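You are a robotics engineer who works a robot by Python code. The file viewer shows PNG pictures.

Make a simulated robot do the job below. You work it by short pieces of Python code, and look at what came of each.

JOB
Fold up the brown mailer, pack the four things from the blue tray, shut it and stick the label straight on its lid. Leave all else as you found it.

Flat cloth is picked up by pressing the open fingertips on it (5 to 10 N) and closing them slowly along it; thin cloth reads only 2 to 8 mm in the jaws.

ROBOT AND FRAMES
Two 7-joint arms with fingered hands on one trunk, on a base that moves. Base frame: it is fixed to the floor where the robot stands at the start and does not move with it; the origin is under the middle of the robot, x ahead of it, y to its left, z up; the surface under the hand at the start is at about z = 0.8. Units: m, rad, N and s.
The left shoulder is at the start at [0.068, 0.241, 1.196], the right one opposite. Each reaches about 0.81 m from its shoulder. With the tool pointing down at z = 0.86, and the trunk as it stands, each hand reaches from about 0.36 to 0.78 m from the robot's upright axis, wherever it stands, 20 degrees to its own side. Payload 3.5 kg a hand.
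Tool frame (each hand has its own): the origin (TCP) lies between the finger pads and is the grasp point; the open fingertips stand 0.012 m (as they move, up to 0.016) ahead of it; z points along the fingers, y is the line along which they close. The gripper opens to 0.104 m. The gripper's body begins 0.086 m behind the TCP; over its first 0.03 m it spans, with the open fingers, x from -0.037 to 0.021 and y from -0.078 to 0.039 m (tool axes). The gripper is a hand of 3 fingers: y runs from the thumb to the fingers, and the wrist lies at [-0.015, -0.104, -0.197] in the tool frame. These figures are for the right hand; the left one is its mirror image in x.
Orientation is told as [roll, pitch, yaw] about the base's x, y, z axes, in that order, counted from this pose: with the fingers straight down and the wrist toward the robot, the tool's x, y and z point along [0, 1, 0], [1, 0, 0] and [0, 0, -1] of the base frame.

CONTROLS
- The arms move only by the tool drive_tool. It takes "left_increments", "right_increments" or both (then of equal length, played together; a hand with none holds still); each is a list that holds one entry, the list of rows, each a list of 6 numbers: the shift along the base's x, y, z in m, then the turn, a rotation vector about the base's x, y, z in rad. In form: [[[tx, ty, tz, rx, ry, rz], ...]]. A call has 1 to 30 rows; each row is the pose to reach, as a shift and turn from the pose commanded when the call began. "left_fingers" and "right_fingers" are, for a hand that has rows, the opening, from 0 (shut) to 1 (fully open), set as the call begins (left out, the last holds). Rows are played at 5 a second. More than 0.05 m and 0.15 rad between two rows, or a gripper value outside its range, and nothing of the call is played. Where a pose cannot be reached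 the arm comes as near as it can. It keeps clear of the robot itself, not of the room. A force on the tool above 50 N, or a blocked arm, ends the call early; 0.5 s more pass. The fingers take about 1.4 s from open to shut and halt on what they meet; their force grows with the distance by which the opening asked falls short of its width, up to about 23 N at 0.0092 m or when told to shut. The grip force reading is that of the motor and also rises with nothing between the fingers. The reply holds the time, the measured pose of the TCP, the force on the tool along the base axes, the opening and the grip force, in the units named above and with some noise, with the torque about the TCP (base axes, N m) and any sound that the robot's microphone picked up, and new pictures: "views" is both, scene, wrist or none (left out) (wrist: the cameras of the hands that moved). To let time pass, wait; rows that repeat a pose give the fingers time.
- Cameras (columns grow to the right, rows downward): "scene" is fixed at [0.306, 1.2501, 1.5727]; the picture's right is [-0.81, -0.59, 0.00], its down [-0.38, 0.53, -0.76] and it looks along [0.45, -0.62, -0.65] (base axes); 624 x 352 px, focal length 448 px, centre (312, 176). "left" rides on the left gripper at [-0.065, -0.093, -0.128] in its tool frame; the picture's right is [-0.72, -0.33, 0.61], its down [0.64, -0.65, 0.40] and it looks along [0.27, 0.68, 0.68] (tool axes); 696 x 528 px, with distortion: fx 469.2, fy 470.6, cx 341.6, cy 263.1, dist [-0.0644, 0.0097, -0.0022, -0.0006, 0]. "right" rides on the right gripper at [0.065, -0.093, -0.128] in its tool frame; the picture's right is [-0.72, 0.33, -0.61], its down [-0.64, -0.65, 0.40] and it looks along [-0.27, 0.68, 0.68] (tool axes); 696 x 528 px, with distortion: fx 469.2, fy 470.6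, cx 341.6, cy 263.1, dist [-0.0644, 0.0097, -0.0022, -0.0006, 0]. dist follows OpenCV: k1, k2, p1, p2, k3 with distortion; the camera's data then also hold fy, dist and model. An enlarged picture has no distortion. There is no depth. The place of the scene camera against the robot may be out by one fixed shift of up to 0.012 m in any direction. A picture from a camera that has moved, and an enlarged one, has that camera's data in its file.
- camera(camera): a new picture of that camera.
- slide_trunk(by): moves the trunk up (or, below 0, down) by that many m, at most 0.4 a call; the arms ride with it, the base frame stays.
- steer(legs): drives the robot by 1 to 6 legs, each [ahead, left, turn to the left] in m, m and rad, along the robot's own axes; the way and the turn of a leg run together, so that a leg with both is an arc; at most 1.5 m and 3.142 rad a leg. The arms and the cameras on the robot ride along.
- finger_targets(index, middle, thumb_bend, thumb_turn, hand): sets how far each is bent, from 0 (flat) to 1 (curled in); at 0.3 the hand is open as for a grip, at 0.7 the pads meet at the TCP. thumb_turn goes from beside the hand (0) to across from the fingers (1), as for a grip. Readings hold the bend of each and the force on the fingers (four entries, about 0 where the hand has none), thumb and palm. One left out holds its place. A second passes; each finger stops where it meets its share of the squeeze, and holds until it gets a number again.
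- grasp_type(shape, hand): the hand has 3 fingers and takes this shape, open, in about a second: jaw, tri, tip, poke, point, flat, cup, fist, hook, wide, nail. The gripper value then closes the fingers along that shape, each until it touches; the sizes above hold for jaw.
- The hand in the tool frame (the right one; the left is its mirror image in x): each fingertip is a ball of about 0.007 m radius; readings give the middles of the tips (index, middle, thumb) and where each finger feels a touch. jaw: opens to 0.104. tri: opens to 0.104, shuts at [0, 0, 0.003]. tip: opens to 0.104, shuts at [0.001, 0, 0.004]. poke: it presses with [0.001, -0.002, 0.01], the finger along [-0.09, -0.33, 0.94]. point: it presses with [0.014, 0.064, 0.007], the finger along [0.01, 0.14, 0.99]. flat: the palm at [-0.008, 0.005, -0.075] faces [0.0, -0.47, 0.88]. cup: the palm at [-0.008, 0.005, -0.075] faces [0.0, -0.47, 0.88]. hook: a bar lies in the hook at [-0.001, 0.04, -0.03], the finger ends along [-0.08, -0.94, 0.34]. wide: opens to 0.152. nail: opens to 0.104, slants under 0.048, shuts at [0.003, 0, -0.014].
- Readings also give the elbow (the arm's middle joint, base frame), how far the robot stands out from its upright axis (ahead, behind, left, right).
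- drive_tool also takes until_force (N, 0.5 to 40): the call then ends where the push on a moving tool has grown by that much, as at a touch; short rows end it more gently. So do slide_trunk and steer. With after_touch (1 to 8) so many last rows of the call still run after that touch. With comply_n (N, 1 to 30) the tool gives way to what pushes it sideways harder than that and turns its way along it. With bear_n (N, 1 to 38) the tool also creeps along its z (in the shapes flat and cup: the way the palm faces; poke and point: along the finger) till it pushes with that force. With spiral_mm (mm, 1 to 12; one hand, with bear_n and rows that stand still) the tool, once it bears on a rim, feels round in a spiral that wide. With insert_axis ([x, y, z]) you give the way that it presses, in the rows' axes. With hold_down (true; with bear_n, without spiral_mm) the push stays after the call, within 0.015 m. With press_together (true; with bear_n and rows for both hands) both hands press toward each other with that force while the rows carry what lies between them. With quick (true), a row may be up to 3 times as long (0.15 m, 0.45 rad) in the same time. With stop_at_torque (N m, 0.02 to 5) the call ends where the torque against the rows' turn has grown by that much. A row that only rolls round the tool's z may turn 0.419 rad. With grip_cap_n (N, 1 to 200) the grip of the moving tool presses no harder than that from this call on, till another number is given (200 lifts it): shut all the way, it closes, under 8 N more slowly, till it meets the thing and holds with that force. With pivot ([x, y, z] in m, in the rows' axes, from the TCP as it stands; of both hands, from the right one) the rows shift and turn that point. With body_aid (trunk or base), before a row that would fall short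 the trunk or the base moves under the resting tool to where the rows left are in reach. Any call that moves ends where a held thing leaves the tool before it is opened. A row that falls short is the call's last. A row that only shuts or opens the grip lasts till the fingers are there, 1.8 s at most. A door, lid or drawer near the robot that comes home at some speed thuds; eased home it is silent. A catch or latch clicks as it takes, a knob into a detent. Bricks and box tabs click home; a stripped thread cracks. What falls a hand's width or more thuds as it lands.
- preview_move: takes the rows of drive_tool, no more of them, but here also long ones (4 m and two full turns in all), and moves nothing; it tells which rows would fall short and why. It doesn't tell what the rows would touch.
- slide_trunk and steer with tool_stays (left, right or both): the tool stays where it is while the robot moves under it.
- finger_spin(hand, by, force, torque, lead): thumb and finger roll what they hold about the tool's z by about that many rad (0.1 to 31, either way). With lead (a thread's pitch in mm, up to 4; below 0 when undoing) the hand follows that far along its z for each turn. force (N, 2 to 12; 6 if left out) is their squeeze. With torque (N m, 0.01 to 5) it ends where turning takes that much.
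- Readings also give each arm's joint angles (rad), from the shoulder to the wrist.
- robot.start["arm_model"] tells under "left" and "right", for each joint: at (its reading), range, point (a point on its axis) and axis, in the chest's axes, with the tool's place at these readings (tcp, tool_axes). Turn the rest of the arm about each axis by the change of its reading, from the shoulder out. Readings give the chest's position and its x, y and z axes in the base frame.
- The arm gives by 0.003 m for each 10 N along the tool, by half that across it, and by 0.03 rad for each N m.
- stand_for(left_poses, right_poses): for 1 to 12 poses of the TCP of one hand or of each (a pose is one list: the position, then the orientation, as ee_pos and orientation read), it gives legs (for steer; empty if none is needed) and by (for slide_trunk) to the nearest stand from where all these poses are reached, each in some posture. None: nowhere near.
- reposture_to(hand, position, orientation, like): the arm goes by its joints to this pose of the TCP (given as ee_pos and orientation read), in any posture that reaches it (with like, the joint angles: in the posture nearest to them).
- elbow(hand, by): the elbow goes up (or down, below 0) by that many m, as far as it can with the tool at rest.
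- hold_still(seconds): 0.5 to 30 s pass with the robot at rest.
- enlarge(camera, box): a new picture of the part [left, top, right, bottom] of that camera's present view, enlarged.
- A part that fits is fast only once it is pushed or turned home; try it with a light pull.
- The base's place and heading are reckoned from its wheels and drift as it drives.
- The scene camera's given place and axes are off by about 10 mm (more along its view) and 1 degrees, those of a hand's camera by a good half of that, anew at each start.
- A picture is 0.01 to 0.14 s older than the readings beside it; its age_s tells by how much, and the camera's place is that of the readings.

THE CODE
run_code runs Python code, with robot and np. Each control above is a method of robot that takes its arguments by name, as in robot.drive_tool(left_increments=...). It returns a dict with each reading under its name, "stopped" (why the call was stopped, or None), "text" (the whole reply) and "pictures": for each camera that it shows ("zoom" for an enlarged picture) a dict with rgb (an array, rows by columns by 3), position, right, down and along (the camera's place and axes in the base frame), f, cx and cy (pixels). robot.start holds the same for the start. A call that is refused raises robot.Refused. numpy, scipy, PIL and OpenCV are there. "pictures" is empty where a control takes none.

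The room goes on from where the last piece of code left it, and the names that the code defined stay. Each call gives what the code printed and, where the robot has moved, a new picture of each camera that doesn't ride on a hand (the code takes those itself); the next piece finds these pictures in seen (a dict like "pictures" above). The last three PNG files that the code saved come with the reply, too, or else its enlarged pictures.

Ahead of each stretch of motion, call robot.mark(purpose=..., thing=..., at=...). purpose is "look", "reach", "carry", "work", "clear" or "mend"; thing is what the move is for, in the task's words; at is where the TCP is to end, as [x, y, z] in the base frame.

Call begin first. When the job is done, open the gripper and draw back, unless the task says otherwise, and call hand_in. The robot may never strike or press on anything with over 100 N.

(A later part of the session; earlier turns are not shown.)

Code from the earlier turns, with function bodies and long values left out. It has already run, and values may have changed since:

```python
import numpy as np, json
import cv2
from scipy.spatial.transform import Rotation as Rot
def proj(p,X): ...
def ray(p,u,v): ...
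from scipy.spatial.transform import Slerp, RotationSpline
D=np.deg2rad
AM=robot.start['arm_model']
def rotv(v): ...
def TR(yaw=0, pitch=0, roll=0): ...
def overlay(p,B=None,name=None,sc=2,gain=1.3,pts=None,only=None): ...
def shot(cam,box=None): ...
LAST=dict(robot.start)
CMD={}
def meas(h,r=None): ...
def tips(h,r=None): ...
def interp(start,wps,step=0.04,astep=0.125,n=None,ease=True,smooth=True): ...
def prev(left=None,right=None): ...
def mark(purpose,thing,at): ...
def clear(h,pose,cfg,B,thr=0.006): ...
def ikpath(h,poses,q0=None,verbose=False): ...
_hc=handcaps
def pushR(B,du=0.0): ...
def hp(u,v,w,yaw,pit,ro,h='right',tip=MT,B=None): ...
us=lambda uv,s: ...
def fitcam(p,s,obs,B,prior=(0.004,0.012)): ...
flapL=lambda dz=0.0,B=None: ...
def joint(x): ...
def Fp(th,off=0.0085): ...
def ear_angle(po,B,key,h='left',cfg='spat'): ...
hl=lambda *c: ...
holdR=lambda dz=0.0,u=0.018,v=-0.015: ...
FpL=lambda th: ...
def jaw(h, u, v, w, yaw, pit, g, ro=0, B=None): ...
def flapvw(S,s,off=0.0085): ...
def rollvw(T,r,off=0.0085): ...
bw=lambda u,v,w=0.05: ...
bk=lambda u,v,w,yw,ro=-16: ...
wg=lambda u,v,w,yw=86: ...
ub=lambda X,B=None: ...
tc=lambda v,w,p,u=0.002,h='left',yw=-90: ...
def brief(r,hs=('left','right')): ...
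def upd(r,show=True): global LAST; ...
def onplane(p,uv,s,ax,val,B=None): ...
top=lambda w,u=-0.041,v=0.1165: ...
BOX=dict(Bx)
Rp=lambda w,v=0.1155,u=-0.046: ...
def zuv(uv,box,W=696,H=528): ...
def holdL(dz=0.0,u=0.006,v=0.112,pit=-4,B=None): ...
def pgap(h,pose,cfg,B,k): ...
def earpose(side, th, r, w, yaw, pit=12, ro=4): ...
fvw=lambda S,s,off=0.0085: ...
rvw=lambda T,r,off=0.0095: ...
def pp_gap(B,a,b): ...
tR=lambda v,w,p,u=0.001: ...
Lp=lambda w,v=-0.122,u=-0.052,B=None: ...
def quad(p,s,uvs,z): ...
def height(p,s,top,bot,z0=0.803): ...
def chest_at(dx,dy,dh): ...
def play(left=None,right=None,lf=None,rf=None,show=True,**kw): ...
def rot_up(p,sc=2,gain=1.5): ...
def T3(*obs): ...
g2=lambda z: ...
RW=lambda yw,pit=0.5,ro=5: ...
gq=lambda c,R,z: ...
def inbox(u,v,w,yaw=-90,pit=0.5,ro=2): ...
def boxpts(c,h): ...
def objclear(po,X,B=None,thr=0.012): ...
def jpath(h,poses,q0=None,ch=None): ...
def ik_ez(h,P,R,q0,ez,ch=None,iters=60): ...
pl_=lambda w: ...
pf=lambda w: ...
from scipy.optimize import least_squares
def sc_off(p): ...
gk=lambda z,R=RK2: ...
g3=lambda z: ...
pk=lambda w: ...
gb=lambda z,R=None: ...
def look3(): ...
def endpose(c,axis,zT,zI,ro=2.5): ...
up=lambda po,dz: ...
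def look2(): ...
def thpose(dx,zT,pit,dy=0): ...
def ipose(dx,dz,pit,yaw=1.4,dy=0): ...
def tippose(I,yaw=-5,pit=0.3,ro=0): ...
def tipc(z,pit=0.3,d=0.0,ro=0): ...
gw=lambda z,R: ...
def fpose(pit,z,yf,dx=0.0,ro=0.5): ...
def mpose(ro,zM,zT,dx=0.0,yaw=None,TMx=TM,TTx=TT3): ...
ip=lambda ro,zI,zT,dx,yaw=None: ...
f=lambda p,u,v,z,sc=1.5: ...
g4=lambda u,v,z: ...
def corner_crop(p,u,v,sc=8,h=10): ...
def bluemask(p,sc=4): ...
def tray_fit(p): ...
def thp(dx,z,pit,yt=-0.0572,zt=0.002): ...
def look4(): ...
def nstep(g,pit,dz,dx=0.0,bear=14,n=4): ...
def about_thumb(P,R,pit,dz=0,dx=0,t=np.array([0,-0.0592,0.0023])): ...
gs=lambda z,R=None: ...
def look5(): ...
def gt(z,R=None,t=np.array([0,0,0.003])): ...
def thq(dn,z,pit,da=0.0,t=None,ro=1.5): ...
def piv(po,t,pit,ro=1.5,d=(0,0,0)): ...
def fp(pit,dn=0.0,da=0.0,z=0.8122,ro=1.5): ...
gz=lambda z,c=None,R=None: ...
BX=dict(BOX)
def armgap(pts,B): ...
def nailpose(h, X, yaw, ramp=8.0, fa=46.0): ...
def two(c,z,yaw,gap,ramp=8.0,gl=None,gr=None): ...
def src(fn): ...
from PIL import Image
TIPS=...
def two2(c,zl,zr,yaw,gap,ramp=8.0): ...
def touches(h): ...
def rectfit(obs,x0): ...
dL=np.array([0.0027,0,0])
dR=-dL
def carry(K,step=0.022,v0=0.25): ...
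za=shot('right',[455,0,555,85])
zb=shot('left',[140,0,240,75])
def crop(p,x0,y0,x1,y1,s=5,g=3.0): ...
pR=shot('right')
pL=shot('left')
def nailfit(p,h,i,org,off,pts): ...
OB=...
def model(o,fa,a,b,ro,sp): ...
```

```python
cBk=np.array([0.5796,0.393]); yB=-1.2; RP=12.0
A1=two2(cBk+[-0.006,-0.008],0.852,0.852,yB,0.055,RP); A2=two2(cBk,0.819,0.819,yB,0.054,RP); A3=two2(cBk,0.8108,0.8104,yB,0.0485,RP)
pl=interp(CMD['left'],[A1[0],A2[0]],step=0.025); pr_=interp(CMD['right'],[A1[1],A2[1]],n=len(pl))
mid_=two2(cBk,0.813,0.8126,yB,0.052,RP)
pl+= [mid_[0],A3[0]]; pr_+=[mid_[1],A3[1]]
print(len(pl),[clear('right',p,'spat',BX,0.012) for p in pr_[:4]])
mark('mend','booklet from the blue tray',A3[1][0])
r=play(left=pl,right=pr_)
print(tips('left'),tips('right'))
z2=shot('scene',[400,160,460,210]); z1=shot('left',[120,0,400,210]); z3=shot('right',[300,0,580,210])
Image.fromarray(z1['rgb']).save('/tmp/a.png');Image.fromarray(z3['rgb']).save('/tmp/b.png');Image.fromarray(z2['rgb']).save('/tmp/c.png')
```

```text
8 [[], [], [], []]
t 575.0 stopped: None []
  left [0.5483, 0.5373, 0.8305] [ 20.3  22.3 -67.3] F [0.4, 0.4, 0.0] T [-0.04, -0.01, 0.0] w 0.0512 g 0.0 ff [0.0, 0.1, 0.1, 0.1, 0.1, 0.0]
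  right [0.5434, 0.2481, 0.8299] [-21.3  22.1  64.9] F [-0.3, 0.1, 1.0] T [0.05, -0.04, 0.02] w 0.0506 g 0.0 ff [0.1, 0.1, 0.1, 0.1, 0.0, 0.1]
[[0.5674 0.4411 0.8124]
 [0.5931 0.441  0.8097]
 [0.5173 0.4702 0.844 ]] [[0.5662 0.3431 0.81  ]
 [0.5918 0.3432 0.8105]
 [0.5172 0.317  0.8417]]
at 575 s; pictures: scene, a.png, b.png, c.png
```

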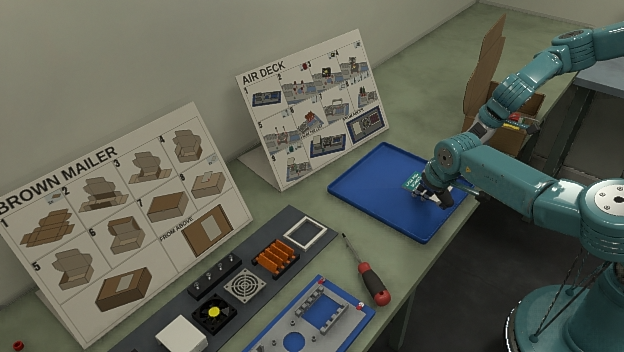

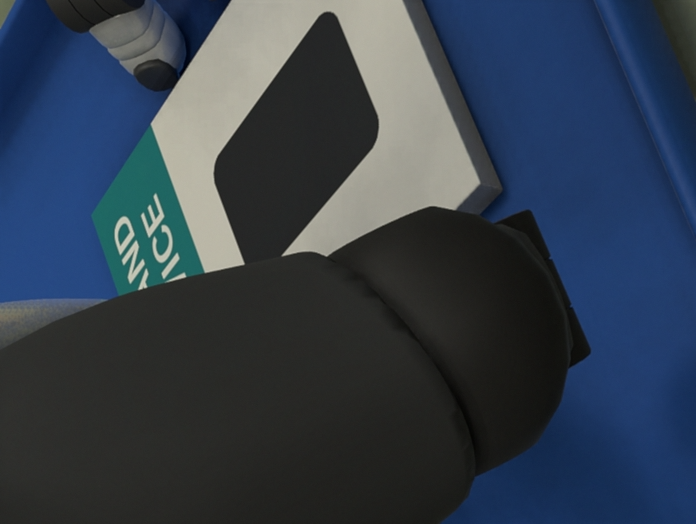

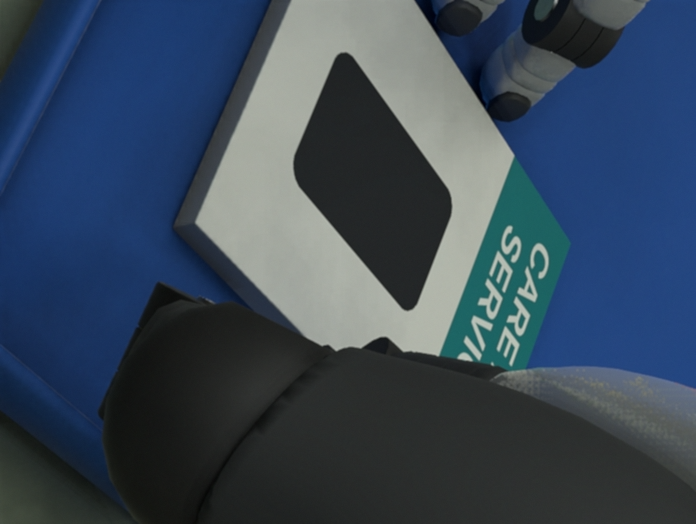

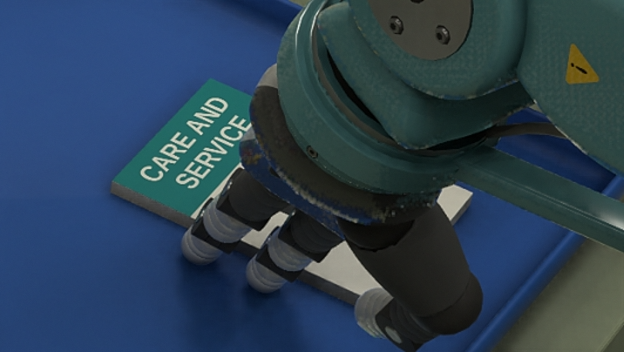

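```python
zl,zr=0.8092,0.8088
A=two2(cBk,zl,zr,yB,0.0478,RP)
r=play(left=[A[0]]*3,right=[A[1]]*3)
print(tips('left'),tips('right')); print(touches('left'),touches('right'))
```

```text
t 576.1 stopped: None [('left_mean force', [-0.46, 0.8, 1.58]), ('right_mean force', [0.33, -0.37, 0.95])]
  extra: ['left_touch: [-, [0.0095, 0.1083, -0.0155], -]', 'right_touch: [[0.0143, 0.0995, -0.0201], -, -]']
  left [0.55, 0.5369, 0.8284] [ 20.2  22.1 -67.3] F [-0.4, 0.3, 1.8] T [-0.12, -0.06, -0.01] w 0.0507 g 0.9 ff [0.1, 1.5, 0.0, 0.1, 0.1, 0.0]
  right [0.5429, 0.2503, 0.8276] [-21.3  22.   64.9] F [-0.3, -0.9, -0.3] T [0.05, -0.02, 0.0] w 0.0509 g 0.5 ff [0.6, 0.2, 0.1, 0.0, 0.1, 0.0]
[[0.5692 0.4406 0.8108]
 [0.5948 0.4399 0.8094]
 [0.5201 0.4701 0.8429]] [[0.5655 0.3472 0.8092]
 [0.5902 0.3518 0.8109]
 [0.5146 0.3191 0.8403]]
[None, array([0.5947, 0.4395, 0.8042]), None] [array([0.5656, 0.3472, 0.8029]), None, None]
at 576 s; pictures: scene
```

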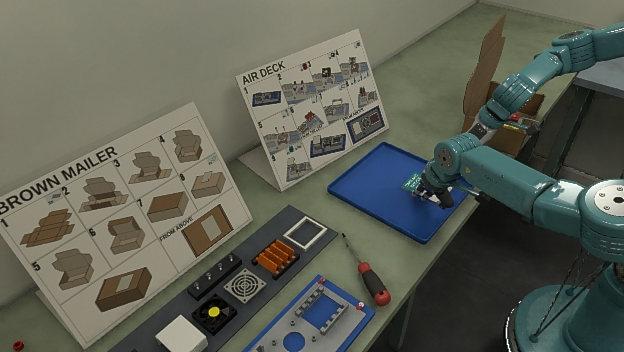

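```python
gp=0.0412
W=[two2(cBk,zl,zr,yB,g_,RP) for g_ in (0.0455,0.043,gp,gp,gp)]
mark('reach','booklet from the blue tray',W[-1][1][0])
r=play(left=[w[0] for w in W],right=[w[1] for w in W])
print(tips('left'),tips('right')); print(touches('left'),touches('right'))
z2=shot('scene',[400,160,460,210]); z1=shot('left',[120,0,400,210]); z3=shot('right',[300,0,580,210])
Image.fromarray(z1['rgb']).save('/tmp/a.png');Image.fromarray(z3['rgb']).save('/tmp/b.png');Image.fromarray(z2['rgb']).save('/tmp/c.png')
```

```text
t 577.8 stopped: None [('left_mean force', [-0.13, 4.43, 3.31]), ('right_mean force', [-1.69, -5.83, 4.83])]
  extra: ['left_touch: [[-0.0162, 0.1024, -0.026], [0.008, 0.1094, -0.0163], -]', 'right_touch: [[0.0151, 0.1015, -0.0217], [-0.0086, 0.1088, -0.0156], -]']
  left [0.5481, 0.5326, 0.83] [ 20.5  22.1 -66.8] F [-0.5, 5.5, 2.4] T [-0.11, -0.14, 0.14] w 0.0507 g 3.6 ff [2.9, 5.2, 0.0, 0.1, 0.0, 0.0]
  right [0.5438, 0.2552, 0.8305] [-21.4  21.7  64.5] F [-1.0, -6.2, 5.8] T [0.35, -0.21, -0.05] w 0.0505 g 5.1 ff [3.2, 7.0, 0.0, 0.0, 0.0, 0.1]
[[0.5679 0.4365 0.8122]
 [0.5929 0.4383 0.81  ]
 [0.518  0.4659 0.8437]] [[0.5683 0.3488 0.8115]
 [0.5918 0.3482 0.8109]
 [0.5168 0.3247 0.8444]]
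[array([0.5659, 0.4294, 0.8089]), array([0.5923, 0.4339, 0.8057]), None] [array([0.5669, 0.3547, 0.8067]), array([0.5922, 0.3514, 0.8068]), None]
at 578 s; pictures: scene, a.png, b.png, c.png
```

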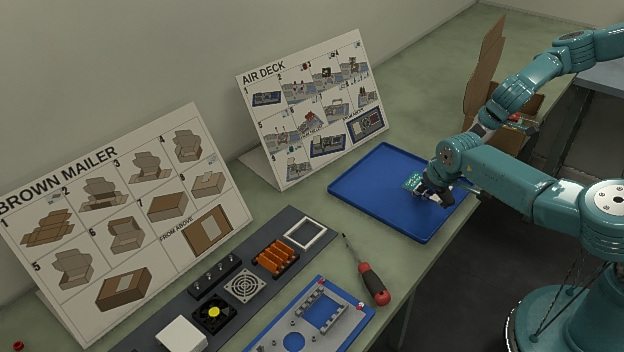

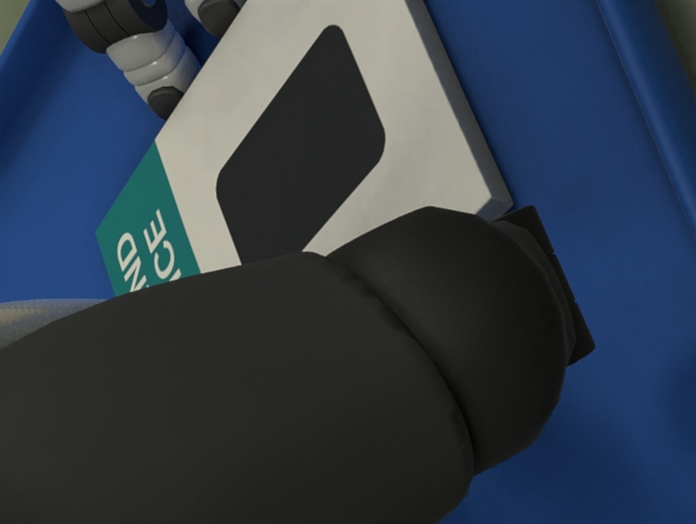

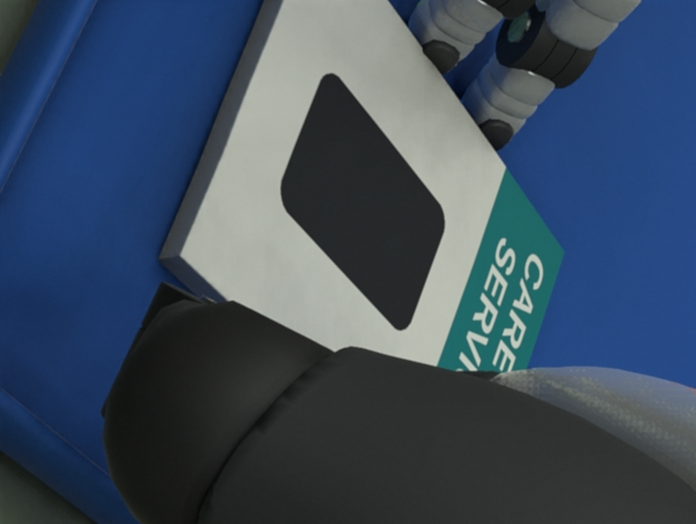

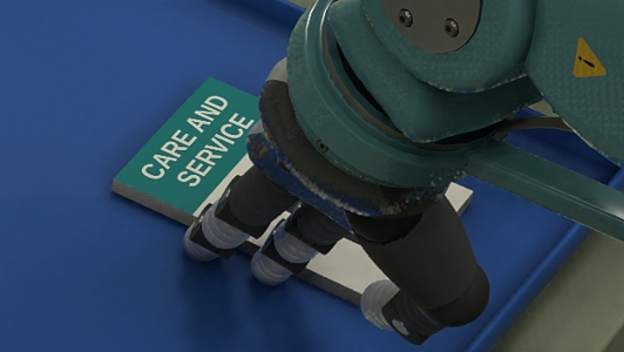

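```python
seq=[(0.002,0),(0.006,0),(0.012,-0.002),(0.018,-0.008),(0.021,-0.019),(0.0215,-0.034),(0.021,-0.050),(0.020,-0.064),(0.019,-0.072),(0.0185,-0.074)]
W=[two2(cBk+[dx,0],zl+dz,zr+dz,yB,gp,RP) for dz,dx in seq]
mark('carry','booklet onto the tray rim, to get a pinch on it',W[-1][1][0])
r=play(left=[w[0] for w in W],right=[w[1] for w in W])
print(tips('left'),tips('right')); print(touches('left'),touches('right'))
z2=shot('scene',[410,160,480,220]); z1=shot('left',[120,0,400,210]); z3=shot('right',[300,0,580,210])
Image.fromarray(z1['rgb']).save('/tmp/a.png');Image.fromarray(z3['rgb']).save('/tmp/b.png');Image.fromarray(z2['rgb']).save('/tmp/c.png')
```

```text
t 580.5 stopped: None []
  extra: ['left_touch: [[-0.0191, 0.1018, -0.0218], -, -]', 'right_touch: [[0.0155, 0.1017, -0.0221], -, -]']
  left [0.4756, 0.5317, 0.8464] [ 20.3  22.2 -67.3] F [-0.1, 1.9, 0.9] T [-0.02, 0.0, 0.05] w 0.0493 g 0.8 ff [1.5, 0.1, 0.0, 0.1, 0.0, 0.0]
  right [0.4701, 0.2565, 0.8472] [-21.1  22.   64.7] F [0.9, -0.9, 1.1] T [0.13, -0.06, -0.09] w 0.0508 g 1.0 ff [1.8, 0.1, 0.0, 0.0, 0.1, 0.1]
[[0.4927 0.4379 0.8251]
 [0.5198 0.4351 0.8266]
 [0.4463 0.4643 0.8597]] [[0.4939 0.3514 0.8282]
 [0.5201 0.3552 0.8312]
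 [0.4434 0.3242 0.8608]]
[array([0.4905, 0.4301, 0.8208]), None, None] [array([0.4924, 0.3564, 0.823 ]), None, None]
at 581 s; pictures: scene, a.png, b.png, c.png
```

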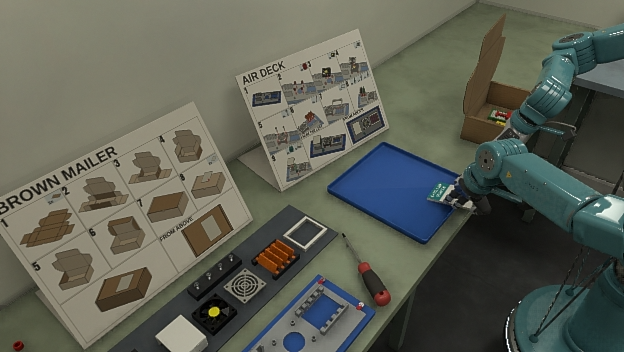

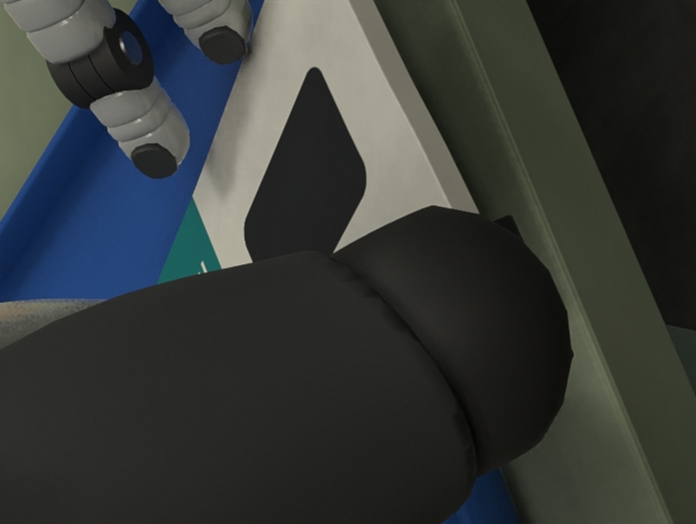

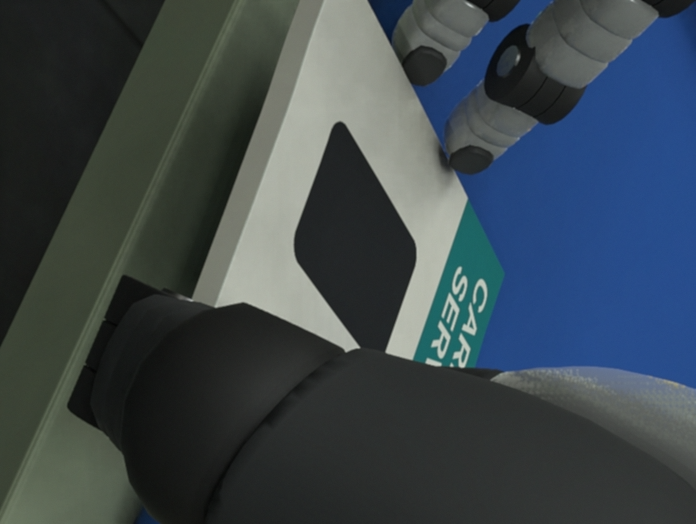

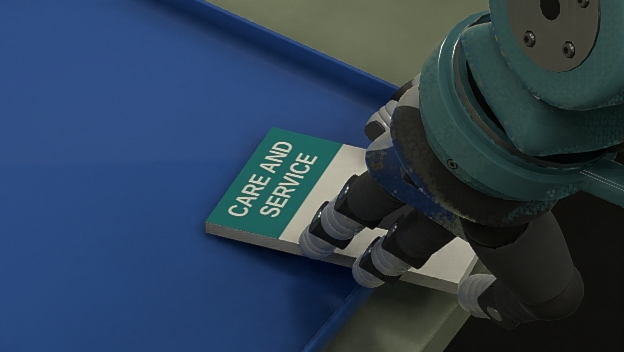

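```python
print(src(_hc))
def pinchL(X,yaw,pit,ro=0): return (np.array(X,float)-TR(yaw,pit,ro)@np.array([0.002,0,0.0035]),TR(yaw,pit,ro))
for yw in (0,-15,-30):
    po=pinchL((0.468,0.393,0.8225),yw,80); pre=(po[0]-0.06*po[1][:,2],po[1])
    mid=(np.array([0.42,0.50,0.88]),Slerp([0,1],Rot.from_matrix([CMD['left'][1],po[1]]))(0.5).as_matrix())
    pa=interp(CMD['left'],[mid,pre,po]); print(yw,ikpath('left',pa)); 
jpath('left',pa[-4:],q0=ikpath('left',pa[:-4])[1])
zz=shot('scene',[520,0,624,120]); Image.fromarray(zz['rgb']).save('/tmp/a.png')
zz=shot('scene',[170,150,250,215]); Image.fromarray(zz['rgb']).save('/tmp/b.png')
zz=shot('scene',[0,100,260,352]); Image.fromarray(zz['rgb']).save('/tmp/c.png')
```

```text
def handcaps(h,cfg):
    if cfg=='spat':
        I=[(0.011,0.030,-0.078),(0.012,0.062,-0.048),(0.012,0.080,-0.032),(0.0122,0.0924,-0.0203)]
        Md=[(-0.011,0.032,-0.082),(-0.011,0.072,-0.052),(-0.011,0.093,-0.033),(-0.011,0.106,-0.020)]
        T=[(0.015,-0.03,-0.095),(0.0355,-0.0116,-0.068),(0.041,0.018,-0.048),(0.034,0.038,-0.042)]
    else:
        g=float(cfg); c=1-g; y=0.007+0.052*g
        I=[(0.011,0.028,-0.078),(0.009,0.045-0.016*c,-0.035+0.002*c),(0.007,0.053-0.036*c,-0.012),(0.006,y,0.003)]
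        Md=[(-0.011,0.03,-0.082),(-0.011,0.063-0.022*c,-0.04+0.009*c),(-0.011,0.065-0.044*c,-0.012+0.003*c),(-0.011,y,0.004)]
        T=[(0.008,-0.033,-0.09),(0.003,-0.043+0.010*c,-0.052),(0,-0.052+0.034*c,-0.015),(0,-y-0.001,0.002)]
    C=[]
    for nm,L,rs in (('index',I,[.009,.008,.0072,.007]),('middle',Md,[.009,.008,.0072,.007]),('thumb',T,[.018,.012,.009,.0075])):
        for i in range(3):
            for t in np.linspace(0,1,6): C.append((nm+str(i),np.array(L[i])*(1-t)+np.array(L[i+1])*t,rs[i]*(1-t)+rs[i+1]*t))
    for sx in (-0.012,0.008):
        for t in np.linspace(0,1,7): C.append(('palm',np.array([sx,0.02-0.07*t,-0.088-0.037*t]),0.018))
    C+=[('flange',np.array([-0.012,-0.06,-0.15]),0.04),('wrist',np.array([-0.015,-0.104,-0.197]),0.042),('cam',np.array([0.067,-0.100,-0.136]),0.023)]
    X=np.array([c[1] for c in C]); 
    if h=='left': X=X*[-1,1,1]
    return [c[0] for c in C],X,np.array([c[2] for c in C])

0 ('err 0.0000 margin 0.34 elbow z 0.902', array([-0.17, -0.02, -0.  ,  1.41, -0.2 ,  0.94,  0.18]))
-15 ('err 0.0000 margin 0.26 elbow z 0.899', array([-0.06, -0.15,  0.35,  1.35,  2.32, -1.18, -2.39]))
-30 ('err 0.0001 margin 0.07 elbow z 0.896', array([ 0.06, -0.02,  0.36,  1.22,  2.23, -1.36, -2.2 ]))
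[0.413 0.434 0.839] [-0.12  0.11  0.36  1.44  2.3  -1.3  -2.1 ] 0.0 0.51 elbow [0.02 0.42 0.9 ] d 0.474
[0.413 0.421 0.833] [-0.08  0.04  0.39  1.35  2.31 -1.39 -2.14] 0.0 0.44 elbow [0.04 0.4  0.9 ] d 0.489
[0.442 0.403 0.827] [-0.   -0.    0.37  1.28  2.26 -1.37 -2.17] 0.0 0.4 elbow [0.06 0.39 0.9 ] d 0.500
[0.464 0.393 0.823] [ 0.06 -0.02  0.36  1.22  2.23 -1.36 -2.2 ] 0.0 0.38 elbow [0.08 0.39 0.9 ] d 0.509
at 581 s; pictures: a.png, b.png, c.png
```

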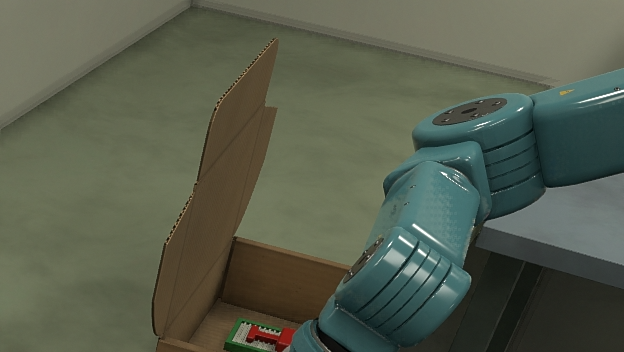

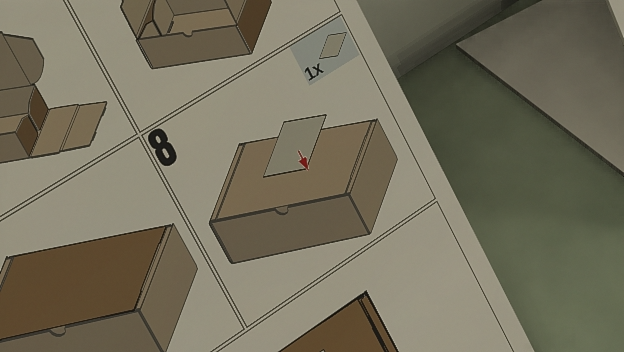

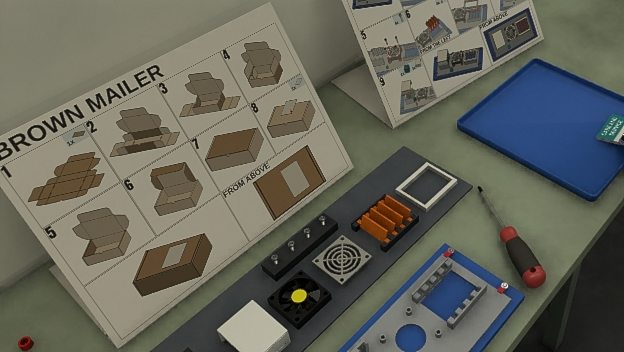

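```python
c2=cBk+[-0.074,0]
W=[two2(c2+[dx,0],0.8275+dz,0.8272+dz,yB,g_,RP) for dx,dz,g_ in ((0,0,0.0445),(0,0.001,0.050),(-0.002,0.008,0.058),(-0.007,0.022,0.066),(-0.013,0.036,0.072))]
mark('clear','booklet',W[-1][1][0])
r=play(left=[w[0] for w in W],right=[w[1] for w in W])
pR=shot('right'); pL=shot('left'); z2=shot('scene',[410,160,490,225]); Image.fromarray(z2['rgb']).save('/tmp/a.png')
overlay(pR,BOX,'/tmp/b.png',1.5,1.3,None,['zz']); overlay(pL,BOX,'/tmp/c.png',1.5,1.3,None,['zz']);
```

```text
t 582.0 stopped: None []
  left [0.4631, 0.5616, 0.8827] [ 20.1  22.3 -67.4] F [-0.9, -0.1, 0.7] T [0.02, 0.05, 0.04] w 0.0506 g 0.0 ff [0.1, 0.0, 0.1, 0.0, 0.1, 0.1]
  right [0.4561, 0.2243, 0.8825] [-21.2  22.3  65. ] F [-0.5, -0.1, -1.3] T [-0.02, -0.03, -0.03] w 0.0505 g 0.1 ff [0.0, 0.0, 0.0, 0.1, 0.0, 0.0]
at 582 s; pictures: scene, a.png, b.png, c.png
```

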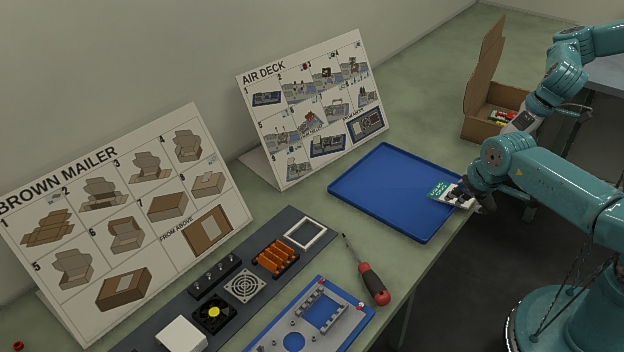

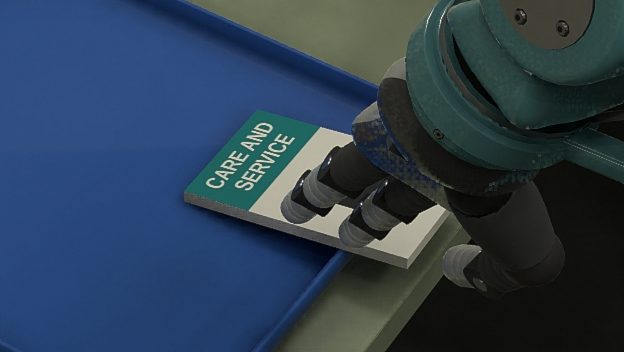

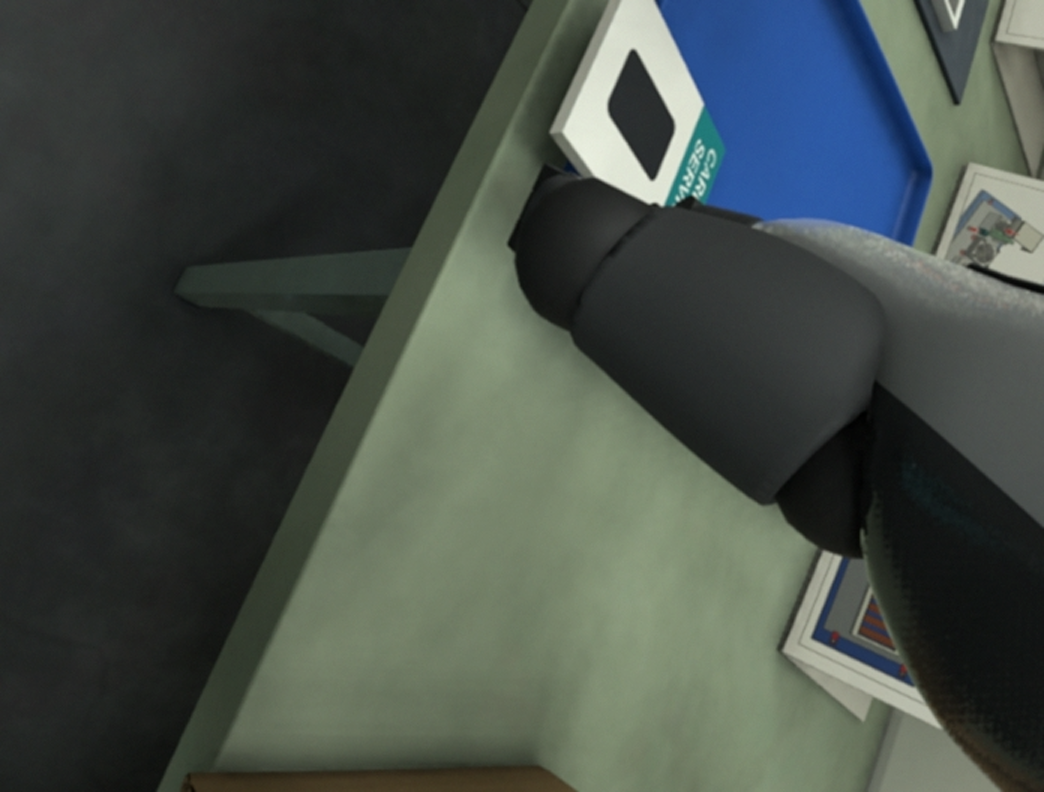

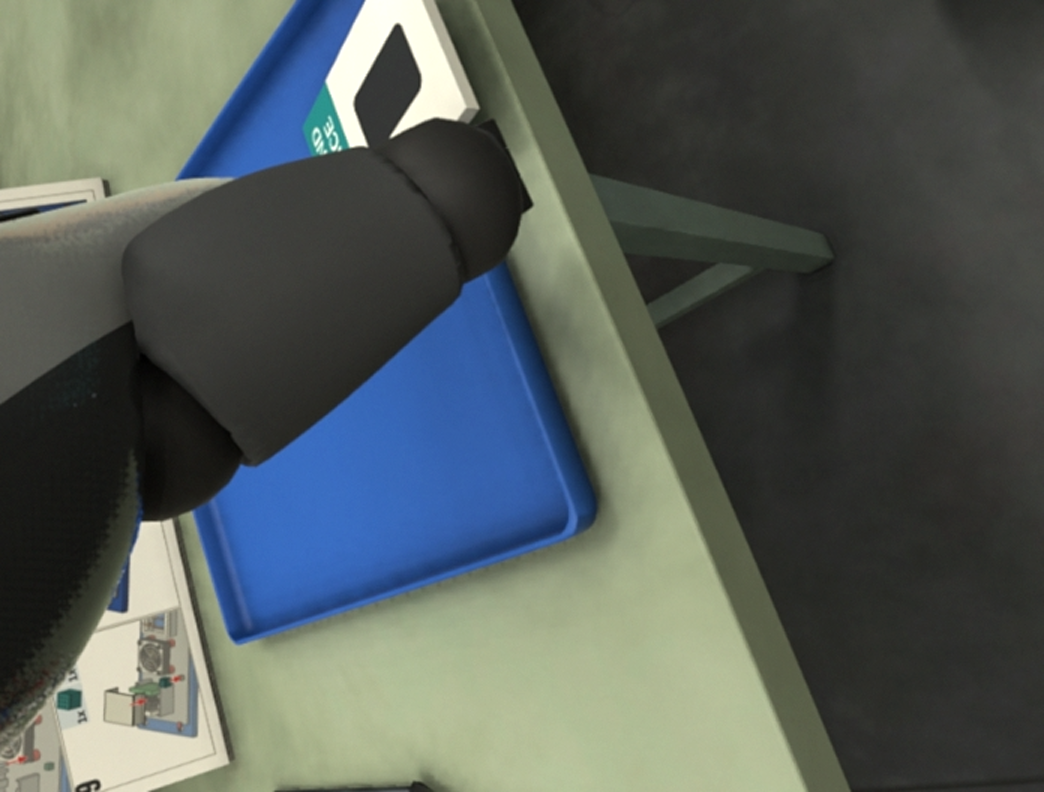

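```python
s=lambda u,v: ((u+0.5)/1.5-0.5,(v+0.5)/1.5-0.5)
x=rectfit([(pL,'NL',s(471,109),dL),(pL,'FR',s(303,127),dL),(pR,'NR',s(560,133),dR),(pR,'FL',s(726,151),dR)],[0.505,0.393,0.818,0,0.17,0])
Rb=Rot.from_euler('xyz',x[3:6]).as_matrix(); print('near top mid',(x[:3]+Rb@[-0.0525,0,0]).round(4),'far top mid',(x[:3]+Rb@[0.0525,0,0]).round(4))
print('bench edge L',[f(pL,u,v,0.80) for u,v in ((520,90),(640,380))],'R',[f(pR,u,v,0.80) for u,v in ((545,60),(400,330))])
print(tray_fit(shot('scene')['raw'] if False else None) if False else '')
```

```text
[0.5145 0.3893 0.819 ] [ 0.9 10.  -2.3] [ 0.1 -0.   0.1  0.   0.1  0.   0.1  0.1]
near top mid [0.4629 0.3914 0.8281] far top mid [0.5662 0.3873 0.8099]
bench edge L [array([0.4628, 0.4159, 0.8   ]), array([0.469 , 0.5307, 0.8   ])] R [array([0.4588, 0.393 , 0.8   ]), array([0.4469, 0.2727, 0.8   ])]
at 582 s; pictures: none, as the robot has not moved
```

```python
def thumbpose(X,yaw,pit,g,ro=0):
    R=TR(yaw,pit,ro); return (np.array(X,float)-R@np.array([0,-0.008-0.052*g,0.0028]),R)
g0=0.16
for yw,pit in ((-2,62),(-15,62),(-25,62),(-35,62),(-25,55)):
    po=thumbpose((0.475,0.391,0.8108),yw,pit,g0); hd=np.array([np.cos(D(yw)),np.sin(D(yw)),0]); pre=(po[0]-0.045*hd+[0,0,0.002],po[1])
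    mid=(np.array([0.415,0.50,0.885]),Slerp([0,1],Rot.from_matrix([CMD['left'][1],po[1]]))(0.5).as_matrix())
    pa=interp(CMD['left'],[mid,pre,po]); o=ikpath('left',pa); print(yw,pit,len(pa),o,clear('left',po,g0,BX,0.006))
    pl_=jaw('left',0.005,0.035,0.10,-90,48,0.05,B=BX)
    pb=interp(po,[(po[0]+[0,0,0.07],po[1]),(np.array([0.50,0.22,0.95]),TR(-65,55,0)),pl_]); print('    ',ikpath('left',pb,o[1]))
    prev(left=pa)
```

```text
-2 62 17 ('err 0.0000 margin 0.27 elbow z 0.976', array([ 0.34,  0.8 , -1.23,  1.76, -1.6 , -1.04,  2.25])) ['TABLE/thumb2 4']
     ('err 0.2060 margin 0.00 elbow z 0.985', array([ 1.67, -0.17, -2.57,  1.07, -1.83, -1.01,  3.  ]))
every row is in reach
left fingertips at the last pose, as now bent (base frame): [[0.503, 0.378, 0.923], [0.513, 0.401, 0.93], [0.457, 0.352, 0.887]]
-15 62 16 ('err 0.0034 margin 0.35 elbow z 0.986', array([ 0.27,  0.85, -1.06,  1.7 ,  1.22,  0.8 , -0.55])) ['TABLE/thumb2 4']
     ('err 0.0000 margin 0.46 elbow z 0.995', array([ 1.32,  0.06, -1.87,  0.98,  0.25,  0.75,  0.97]))
every row is in reach
left fingertips at the last pose, as now bent (base frame): [[0.5, 0.372, 0.923], [0.514, 0.392, 0.93], [0.448, 0.357, 0.887]]
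-25 62 16 ('err 0.0001 margin 0.11 elbow z 0.902', array([-0.11,  0.12,  0.13,  1.63,  2.11, -0.8 , -1.97])) ['TABLE/thumb2 4']
     ('err 0.0000 margin 0.31 elbow z 0.903', array([ 0.8 , -0.09, -0.72,  0.98,  1.84, -1.06, -1.53]))
every row is in reach
left fingertips at the last pose, as now bent (base frame): [[0.496, 0.368, 0.923], [0.514, 0.385, 0.93], [0.443, 0.362, 0.887]]
-35 62 16 ('err 0.0139 margin 0.00 elbow z 0.904', array([-0.02,  0.22,  0.1 ,  1.52,  2.14, -0.95, -1.92])) ['TABLE/thumb2 4']
     ('err 0.0000 margin 0.31 elbow z 0.905', array([ 0.8 , -0.09, -0.71,  0.98,  1.83, -1.06, -1.53]))
every row is in reach
left fingertips at the last pose, as now bent (base frame): [[0.492, 0.365, 0.923], [0.512, 0.379, 0.93], [0.438, 0.368, 0.887]]
-25 55 15 ('err 0.0000 margin 0.30 elbow z 0.910', array([-0.13,  0.26, -0.  ,  1.73,  2.06, -0.58, -1.82])) ['TABLE/thumb2 4']
     ('err 0.0000 margin 0.32 elbow z 0.914', array([ 0.81, -0.08, -0.75,  0.98,  1.87, -1.04, -1.53]))
every row is in reach
left fingertips at the last pose, as now bent (base frame): [[0.508, 0.363, 0.919], [0.527, 0.379, 0.924], [0.451, 0.358, 0.888]]
at 582 s; pictures: scene
```

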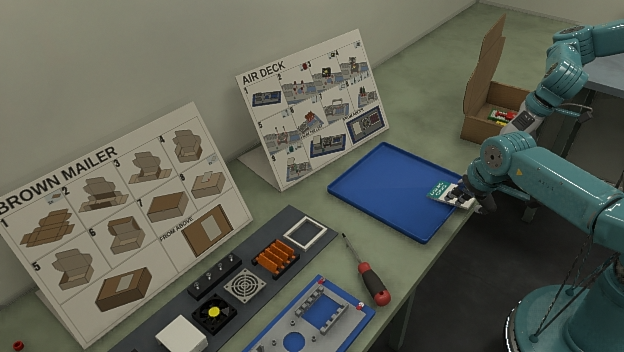

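```python
yw,pit=-20,60
PIN=thumbpose((0.475,0.391,0.8108),yw,pit,g0); hd=np.array([np.cos(D(yw)),np.sin(D(yw)),0]); PRE=(PIN[0]-0.04*hd+[0,0,0.002],PIN[1])
sl=Slerp([0,1],Rot.from_matrix([CMD['left'][1],PIN[1]]))
pa=interp(CMD['left'],[(np.array([0.425,0.50,0.892]),sl(0.45).as_matrix()),(np.array([0.415,0.43,0.845]),sl(0.9).as_matrix()),PRE])
RPK=(np.array([0.43,-0.16,1.08]),TR(10,10,0)); sr=Slerp([0,1],Rot.from_matrix([CMD['right'][1],RPK[1]]))
pb=interp(CMD['right'],[(np.array([0.42,0.17,0.975]),sr(0.2).as_matrix()),(np.array([0.41,0.0,1.06]),sr(0.65).as_matrix()),RPK],n=len(pa))
print(len(pa),ikpath('left',pa),ikpath('right',pb))
print([clear('left',p,g0,BX,0.015) for p in pa]); print([clear('left',p,'spat',BX,0.015) for p in pa[:7]])
print([clear('right',p,0.5,BX,0.025)+clear('right',p,'spat',BX,0.025) for p in pb])
prev(left=pa,right=pb)
print(np.round(AM['left']['range'],2).tolist())
```

```text
15 ('err 0.0000 margin 0.37 elbow z 1.031', array([ 0.46,  1.03, -1.4 ,  1.77,  1.29,  0.94, -0.5 ])) ('err 0.1402 margin 0.00 elbow z 1.084', array([ 2.  ,  2.04, -1.46,  2.51,  1.34, -1.21,  0.71]))
[[], [], [], [], [], [], [], [], [], [], [], [], [], [], []]
[[], [], [], [], [], [], []]
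[[], [], [], [], [], [], [], [], [], [], [], [], [], [], []]
right hand would fall short: row 7, 8, 9, 10, 11, 12, 13, 14, 15 (row 7: joint 4 at its end (1 is at the shoulder); short by 0.013 m and 0.035 rad; the last pose is in reach with the trunk moved by -0.15 m; with body_aid the robot looks for a place from which the rows are in reach)
left fingertips at the last pose, as now bent (base frame): [[0.464, 0.382, 0.924], [0.481, 0.401, 0.931], [0.41, 0.372, 0.889]]
right fingertips at the last pose, as now bent (base frame): [[0.517, -0.134, 1.12], [0.532, -0.154, 1.117], [0.456, -0.117, 1.135]]
[[-1.15, 2.97], [-0.4, 2.57], [-2.57, 2.57], [0.03, 2.51], [-2.86, 2.86], [-2.01, 2.01], [-3.0, 3.0]]
at 582 s; pictures: scene
```

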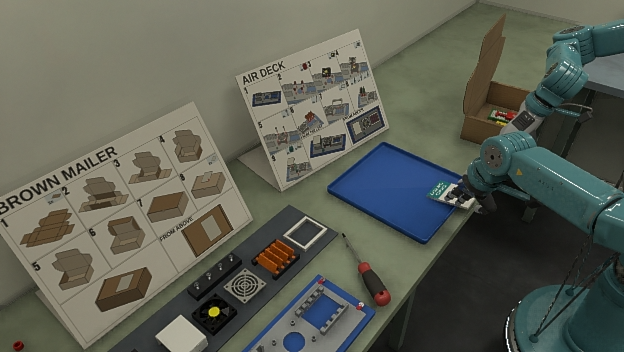

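```python
RPK=(np.array([0.51,-0.30,1.04]),TR(5,-5,0)); sr=Slerp([0,1],Rot.from_matrix([CMD['right'][1],RPK[1]]))
pb=interp(CMD['right'],[(np.array([0.475,0.18,0.96]),sr(0.08).as_matrix()),(np.array([0.51,0.02,1.01]),sr(0.3).as_matrix()),(np.array([0.515,-0.14,1.03]),sr(0.62).as_matrix()),RPK])
pa=interp(CMD['left'],[(np.array([0.425,0.50,0.892]),sl(0.45).as_matrix()),(np.array([0.415,0.43,0.845]),sl(0.9).as_matrix()),PRE],n=len(pb))
print(len(pb),ikpath('right',pb),ikpath('left',pa))
print([clear('right',p,0.5,BX,0.03) for p in pb],[clear('right',p,'spat',BX,0.03) for p in pb[:7]])
prev(left=pa,right=pb)
```

```text
17 ('err 0.0000 margin 0.21 elbow z 1.088', array([ 1.73,  1.84, -1.43,  2.02,  1.48, -1.18,  0.29])) ('err 0.0001 margin 0.37 elbow z 1.031', array([ 0.45,  1.03, -1.4 ,  1.77,  1.28,  0.94, -0.5 ]))
[[], [], [], [], [], [], [], [], [], [], [], [], [], [], [], [], []] [[], [], [], [], [], ['wL/middle2+ 30'], ['lid/middle2+ 25', 'wL/middle2+ 21']]
every row is in reach
left fingertips at the last pose, as now bent (base frame): [[0.464, 0.382, 0.924], [0.481, 0.401, 0.931], [0.41, 0.372, 0.889]]
right fingertips at the last pose, as now bent (base frame): [[0.606, -0.281, 1.055], [0.618, -0.302, 1.05], [0.553, -0.258, 1.085]]
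at 582 s; pictures: scene
```

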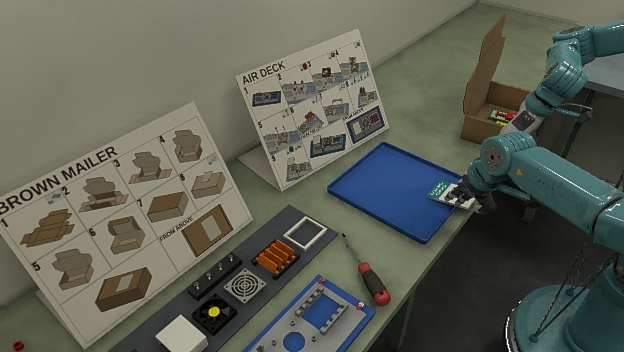

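```python
mark('reach','booklet, by its free end',PRE[0])
r=play(left=pa,right=pb,lf=g0,rf=0.4)
print(tips('left'),LAST['left_fingertips'],LAST['left_joint angles'],LAST['right_joint angles'],LAST['left_shape'],LAST['right_shape'])
pL=shot('left'); z2=shot('scene',[415,160,505,230]); Image.fromarray(z2['rgb']).save('/tmp/a.png')
overlay(pL,BOX,'/tmp/b.png',1.5,1.2,list(tips('left')),['zz']); pR=shot('right'); overlay(pR,BX,'/tmp/c.png',1.5,1.2,None,['zz']);
```

```text
t 585.9 stopped: None []
  left [0.4431, 0.404, 0.828] [  0.1 -60.1 -20.1] F [-0.6, -0.1, 0.3] T [-0.01, -0.01, 0.0] w 0.0177 g 0.1 ff [0.0, 0.1, 0.0, 0.0, 0.0, 0.0]
  right [0.5101, -0.3008, 1.0405] [0.  5.2 5.1] F [0.4, -0.4, -0.3] T [-0.02, 0.0, 0.0] w 0.0419 g 0.1 ff [0.0, 0.1, 0.0, 0.1, 0.0, 0.1]
[[0.4516 0.3943 0.8393]
 [0.4576 0.4106 0.8393]
 [0.4386 0.4054 0.8135]] [[-0.0062, 0.0154, 0.0042], [0.0112, 0.0155, 0.0042], [-0.0002, -0.0149, 0.0031]] [0.534, 1.035, -1.496, 1.768, 1.323, 0.981, -0.506] [1.126, 1.904, -0.984, 2.018, 1.595, -0.99, 0.293] jaw jaw
at 586 s; pictures: scene, a.png, b.png, c.png
```

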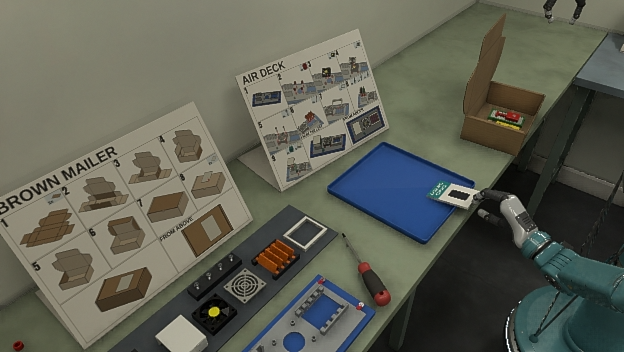

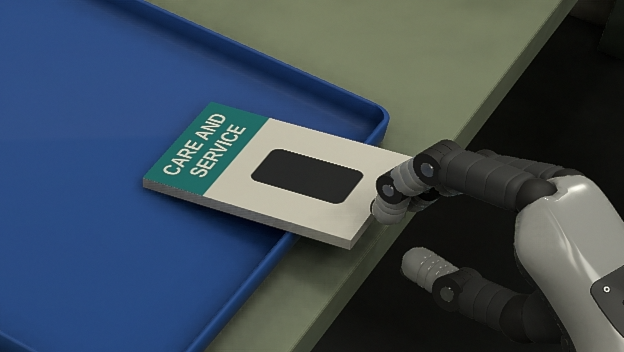

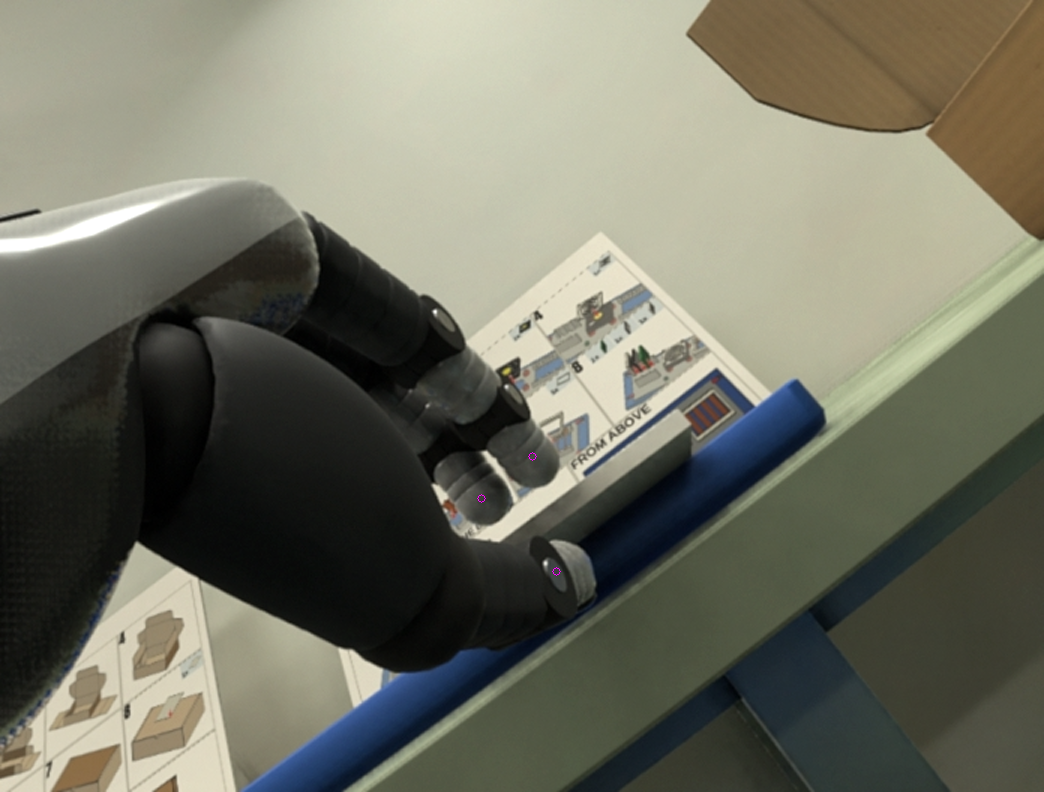

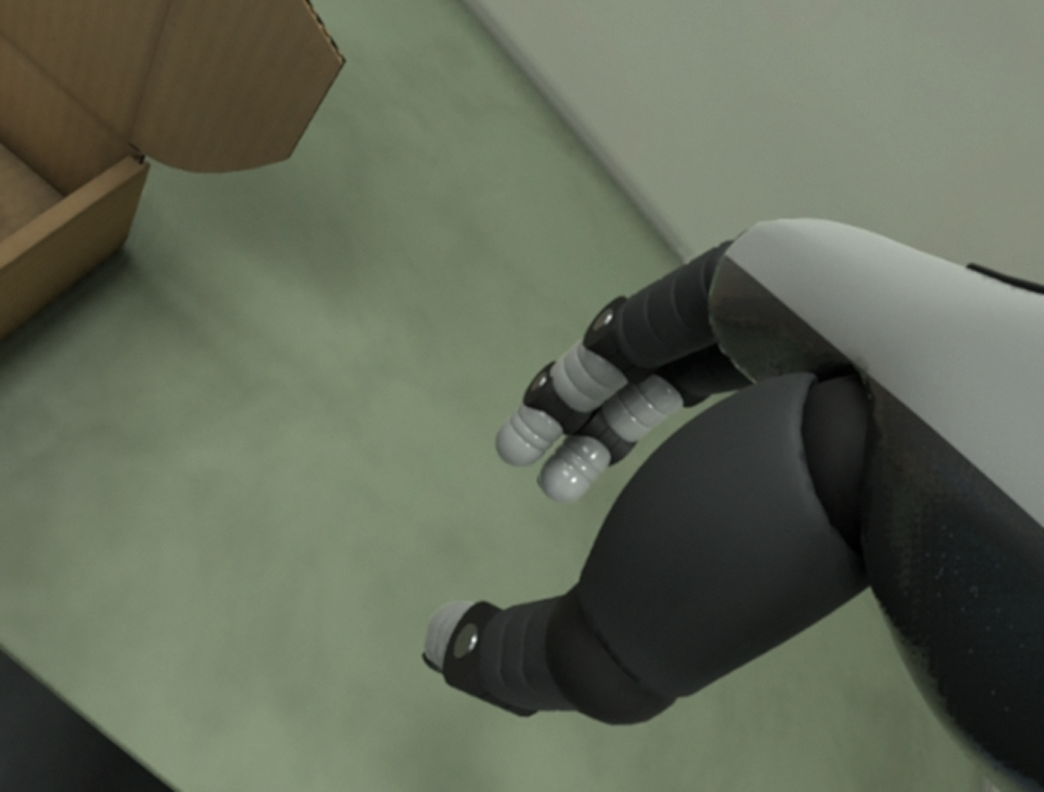

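```python
def hitx(p,u,v,x,sc=1.5):
    o,d=p['position'],None
    a=f(p,u,v,0.0,sc) if False else None
    dd=ray(p,(u+0.5)/sc-0.5,(v+0.5)/sc-0.5); dd=dd[1] if isinstance(dd,tuple) else dd
    return (o+dd*(x-o[0])/dd[0]).round(4)
print(pL['position'])
print('NR top',hitx(pL,690,423,0.4615),'bottom',hitx(pL,692,456,0.4605),'mid bottom',hitx(pL,600,527,0.462),'mid top',hitx(pL,580,508,0.463))
print('bench edge',hitx(pL,800,455,0.459),hitx(pL,600,612,0.461),hitx(pL,400,775,0.463))
print('thumb tip seen',hitx(pL,572,570,0.4386),'index',hitx(pL,528,456,0.4516),'middle',hitx(pL,484,497,0.4576))
```

```text
[0.281  0.4005 0.81  ]
NR top [0.4615 0.3562 0.8234] bottom [0.4605 0.3615 0.8164] mid bottom [0.462  0.3908 0.8163] mid top [0.463  0.3919 0.8232]
bench edge [0.459  0.3404 0.8005] [0.461  0.4034 0.7999] [0.463  0.4663 0.7972]
thumb tip seen [0.4386 0.4026 0.8117] index [0.4516 0.395  0.84  ] middle [0.4576 0.4099 0.8393]
at 586 s; pictures: none, as the robot has not moved
```

```python
PIN=thumbpose((0.4762,0.391,0.8112),yw,pit,g0)
mark('reach','booklet, by its free end',PIN[0])
r=play(left=interp(CMD['left'],[PIN],n=4),until_force=5)
print(tips('left'))
z2=shot('scene',[415,160,505,230]); Image.fromarray(z2['rgb']).save('/tmp/a.png')
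z1=shot('left',[260,230,500,410]); Image.fromarray(z1['rgb']).save('/tmp/b.png')
```

```text
t 588.0 stopped: None []
  left [0.4825, 0.3887, 0.8261] [ -0.1 -60.  -20.1] F [1.1, 0.2, 0.1] T [-0.04, -0.01, -0.01] w 0.0177 g 0.0 ff [0.0, 0.1, 0.0, 0.0, 0.1, 0.0]
  right [0.5105, -0.3003, 1.0392] [-0.1  5.2  5. ] F [-0.8, 0.8, 0.1] T [-0.02, 0.04, -0.03] w 0.0419 g 0.1 ff [0.1, 0.1, 0.1, 0.0, 0.0, 0.1]
[[0.491  0.379  0.8373]
 [0.497  0.3953 0.8374]
 [0.478  0.3901 0.8116]]
at 588 s; pictures: scene, a.png, b.png
```

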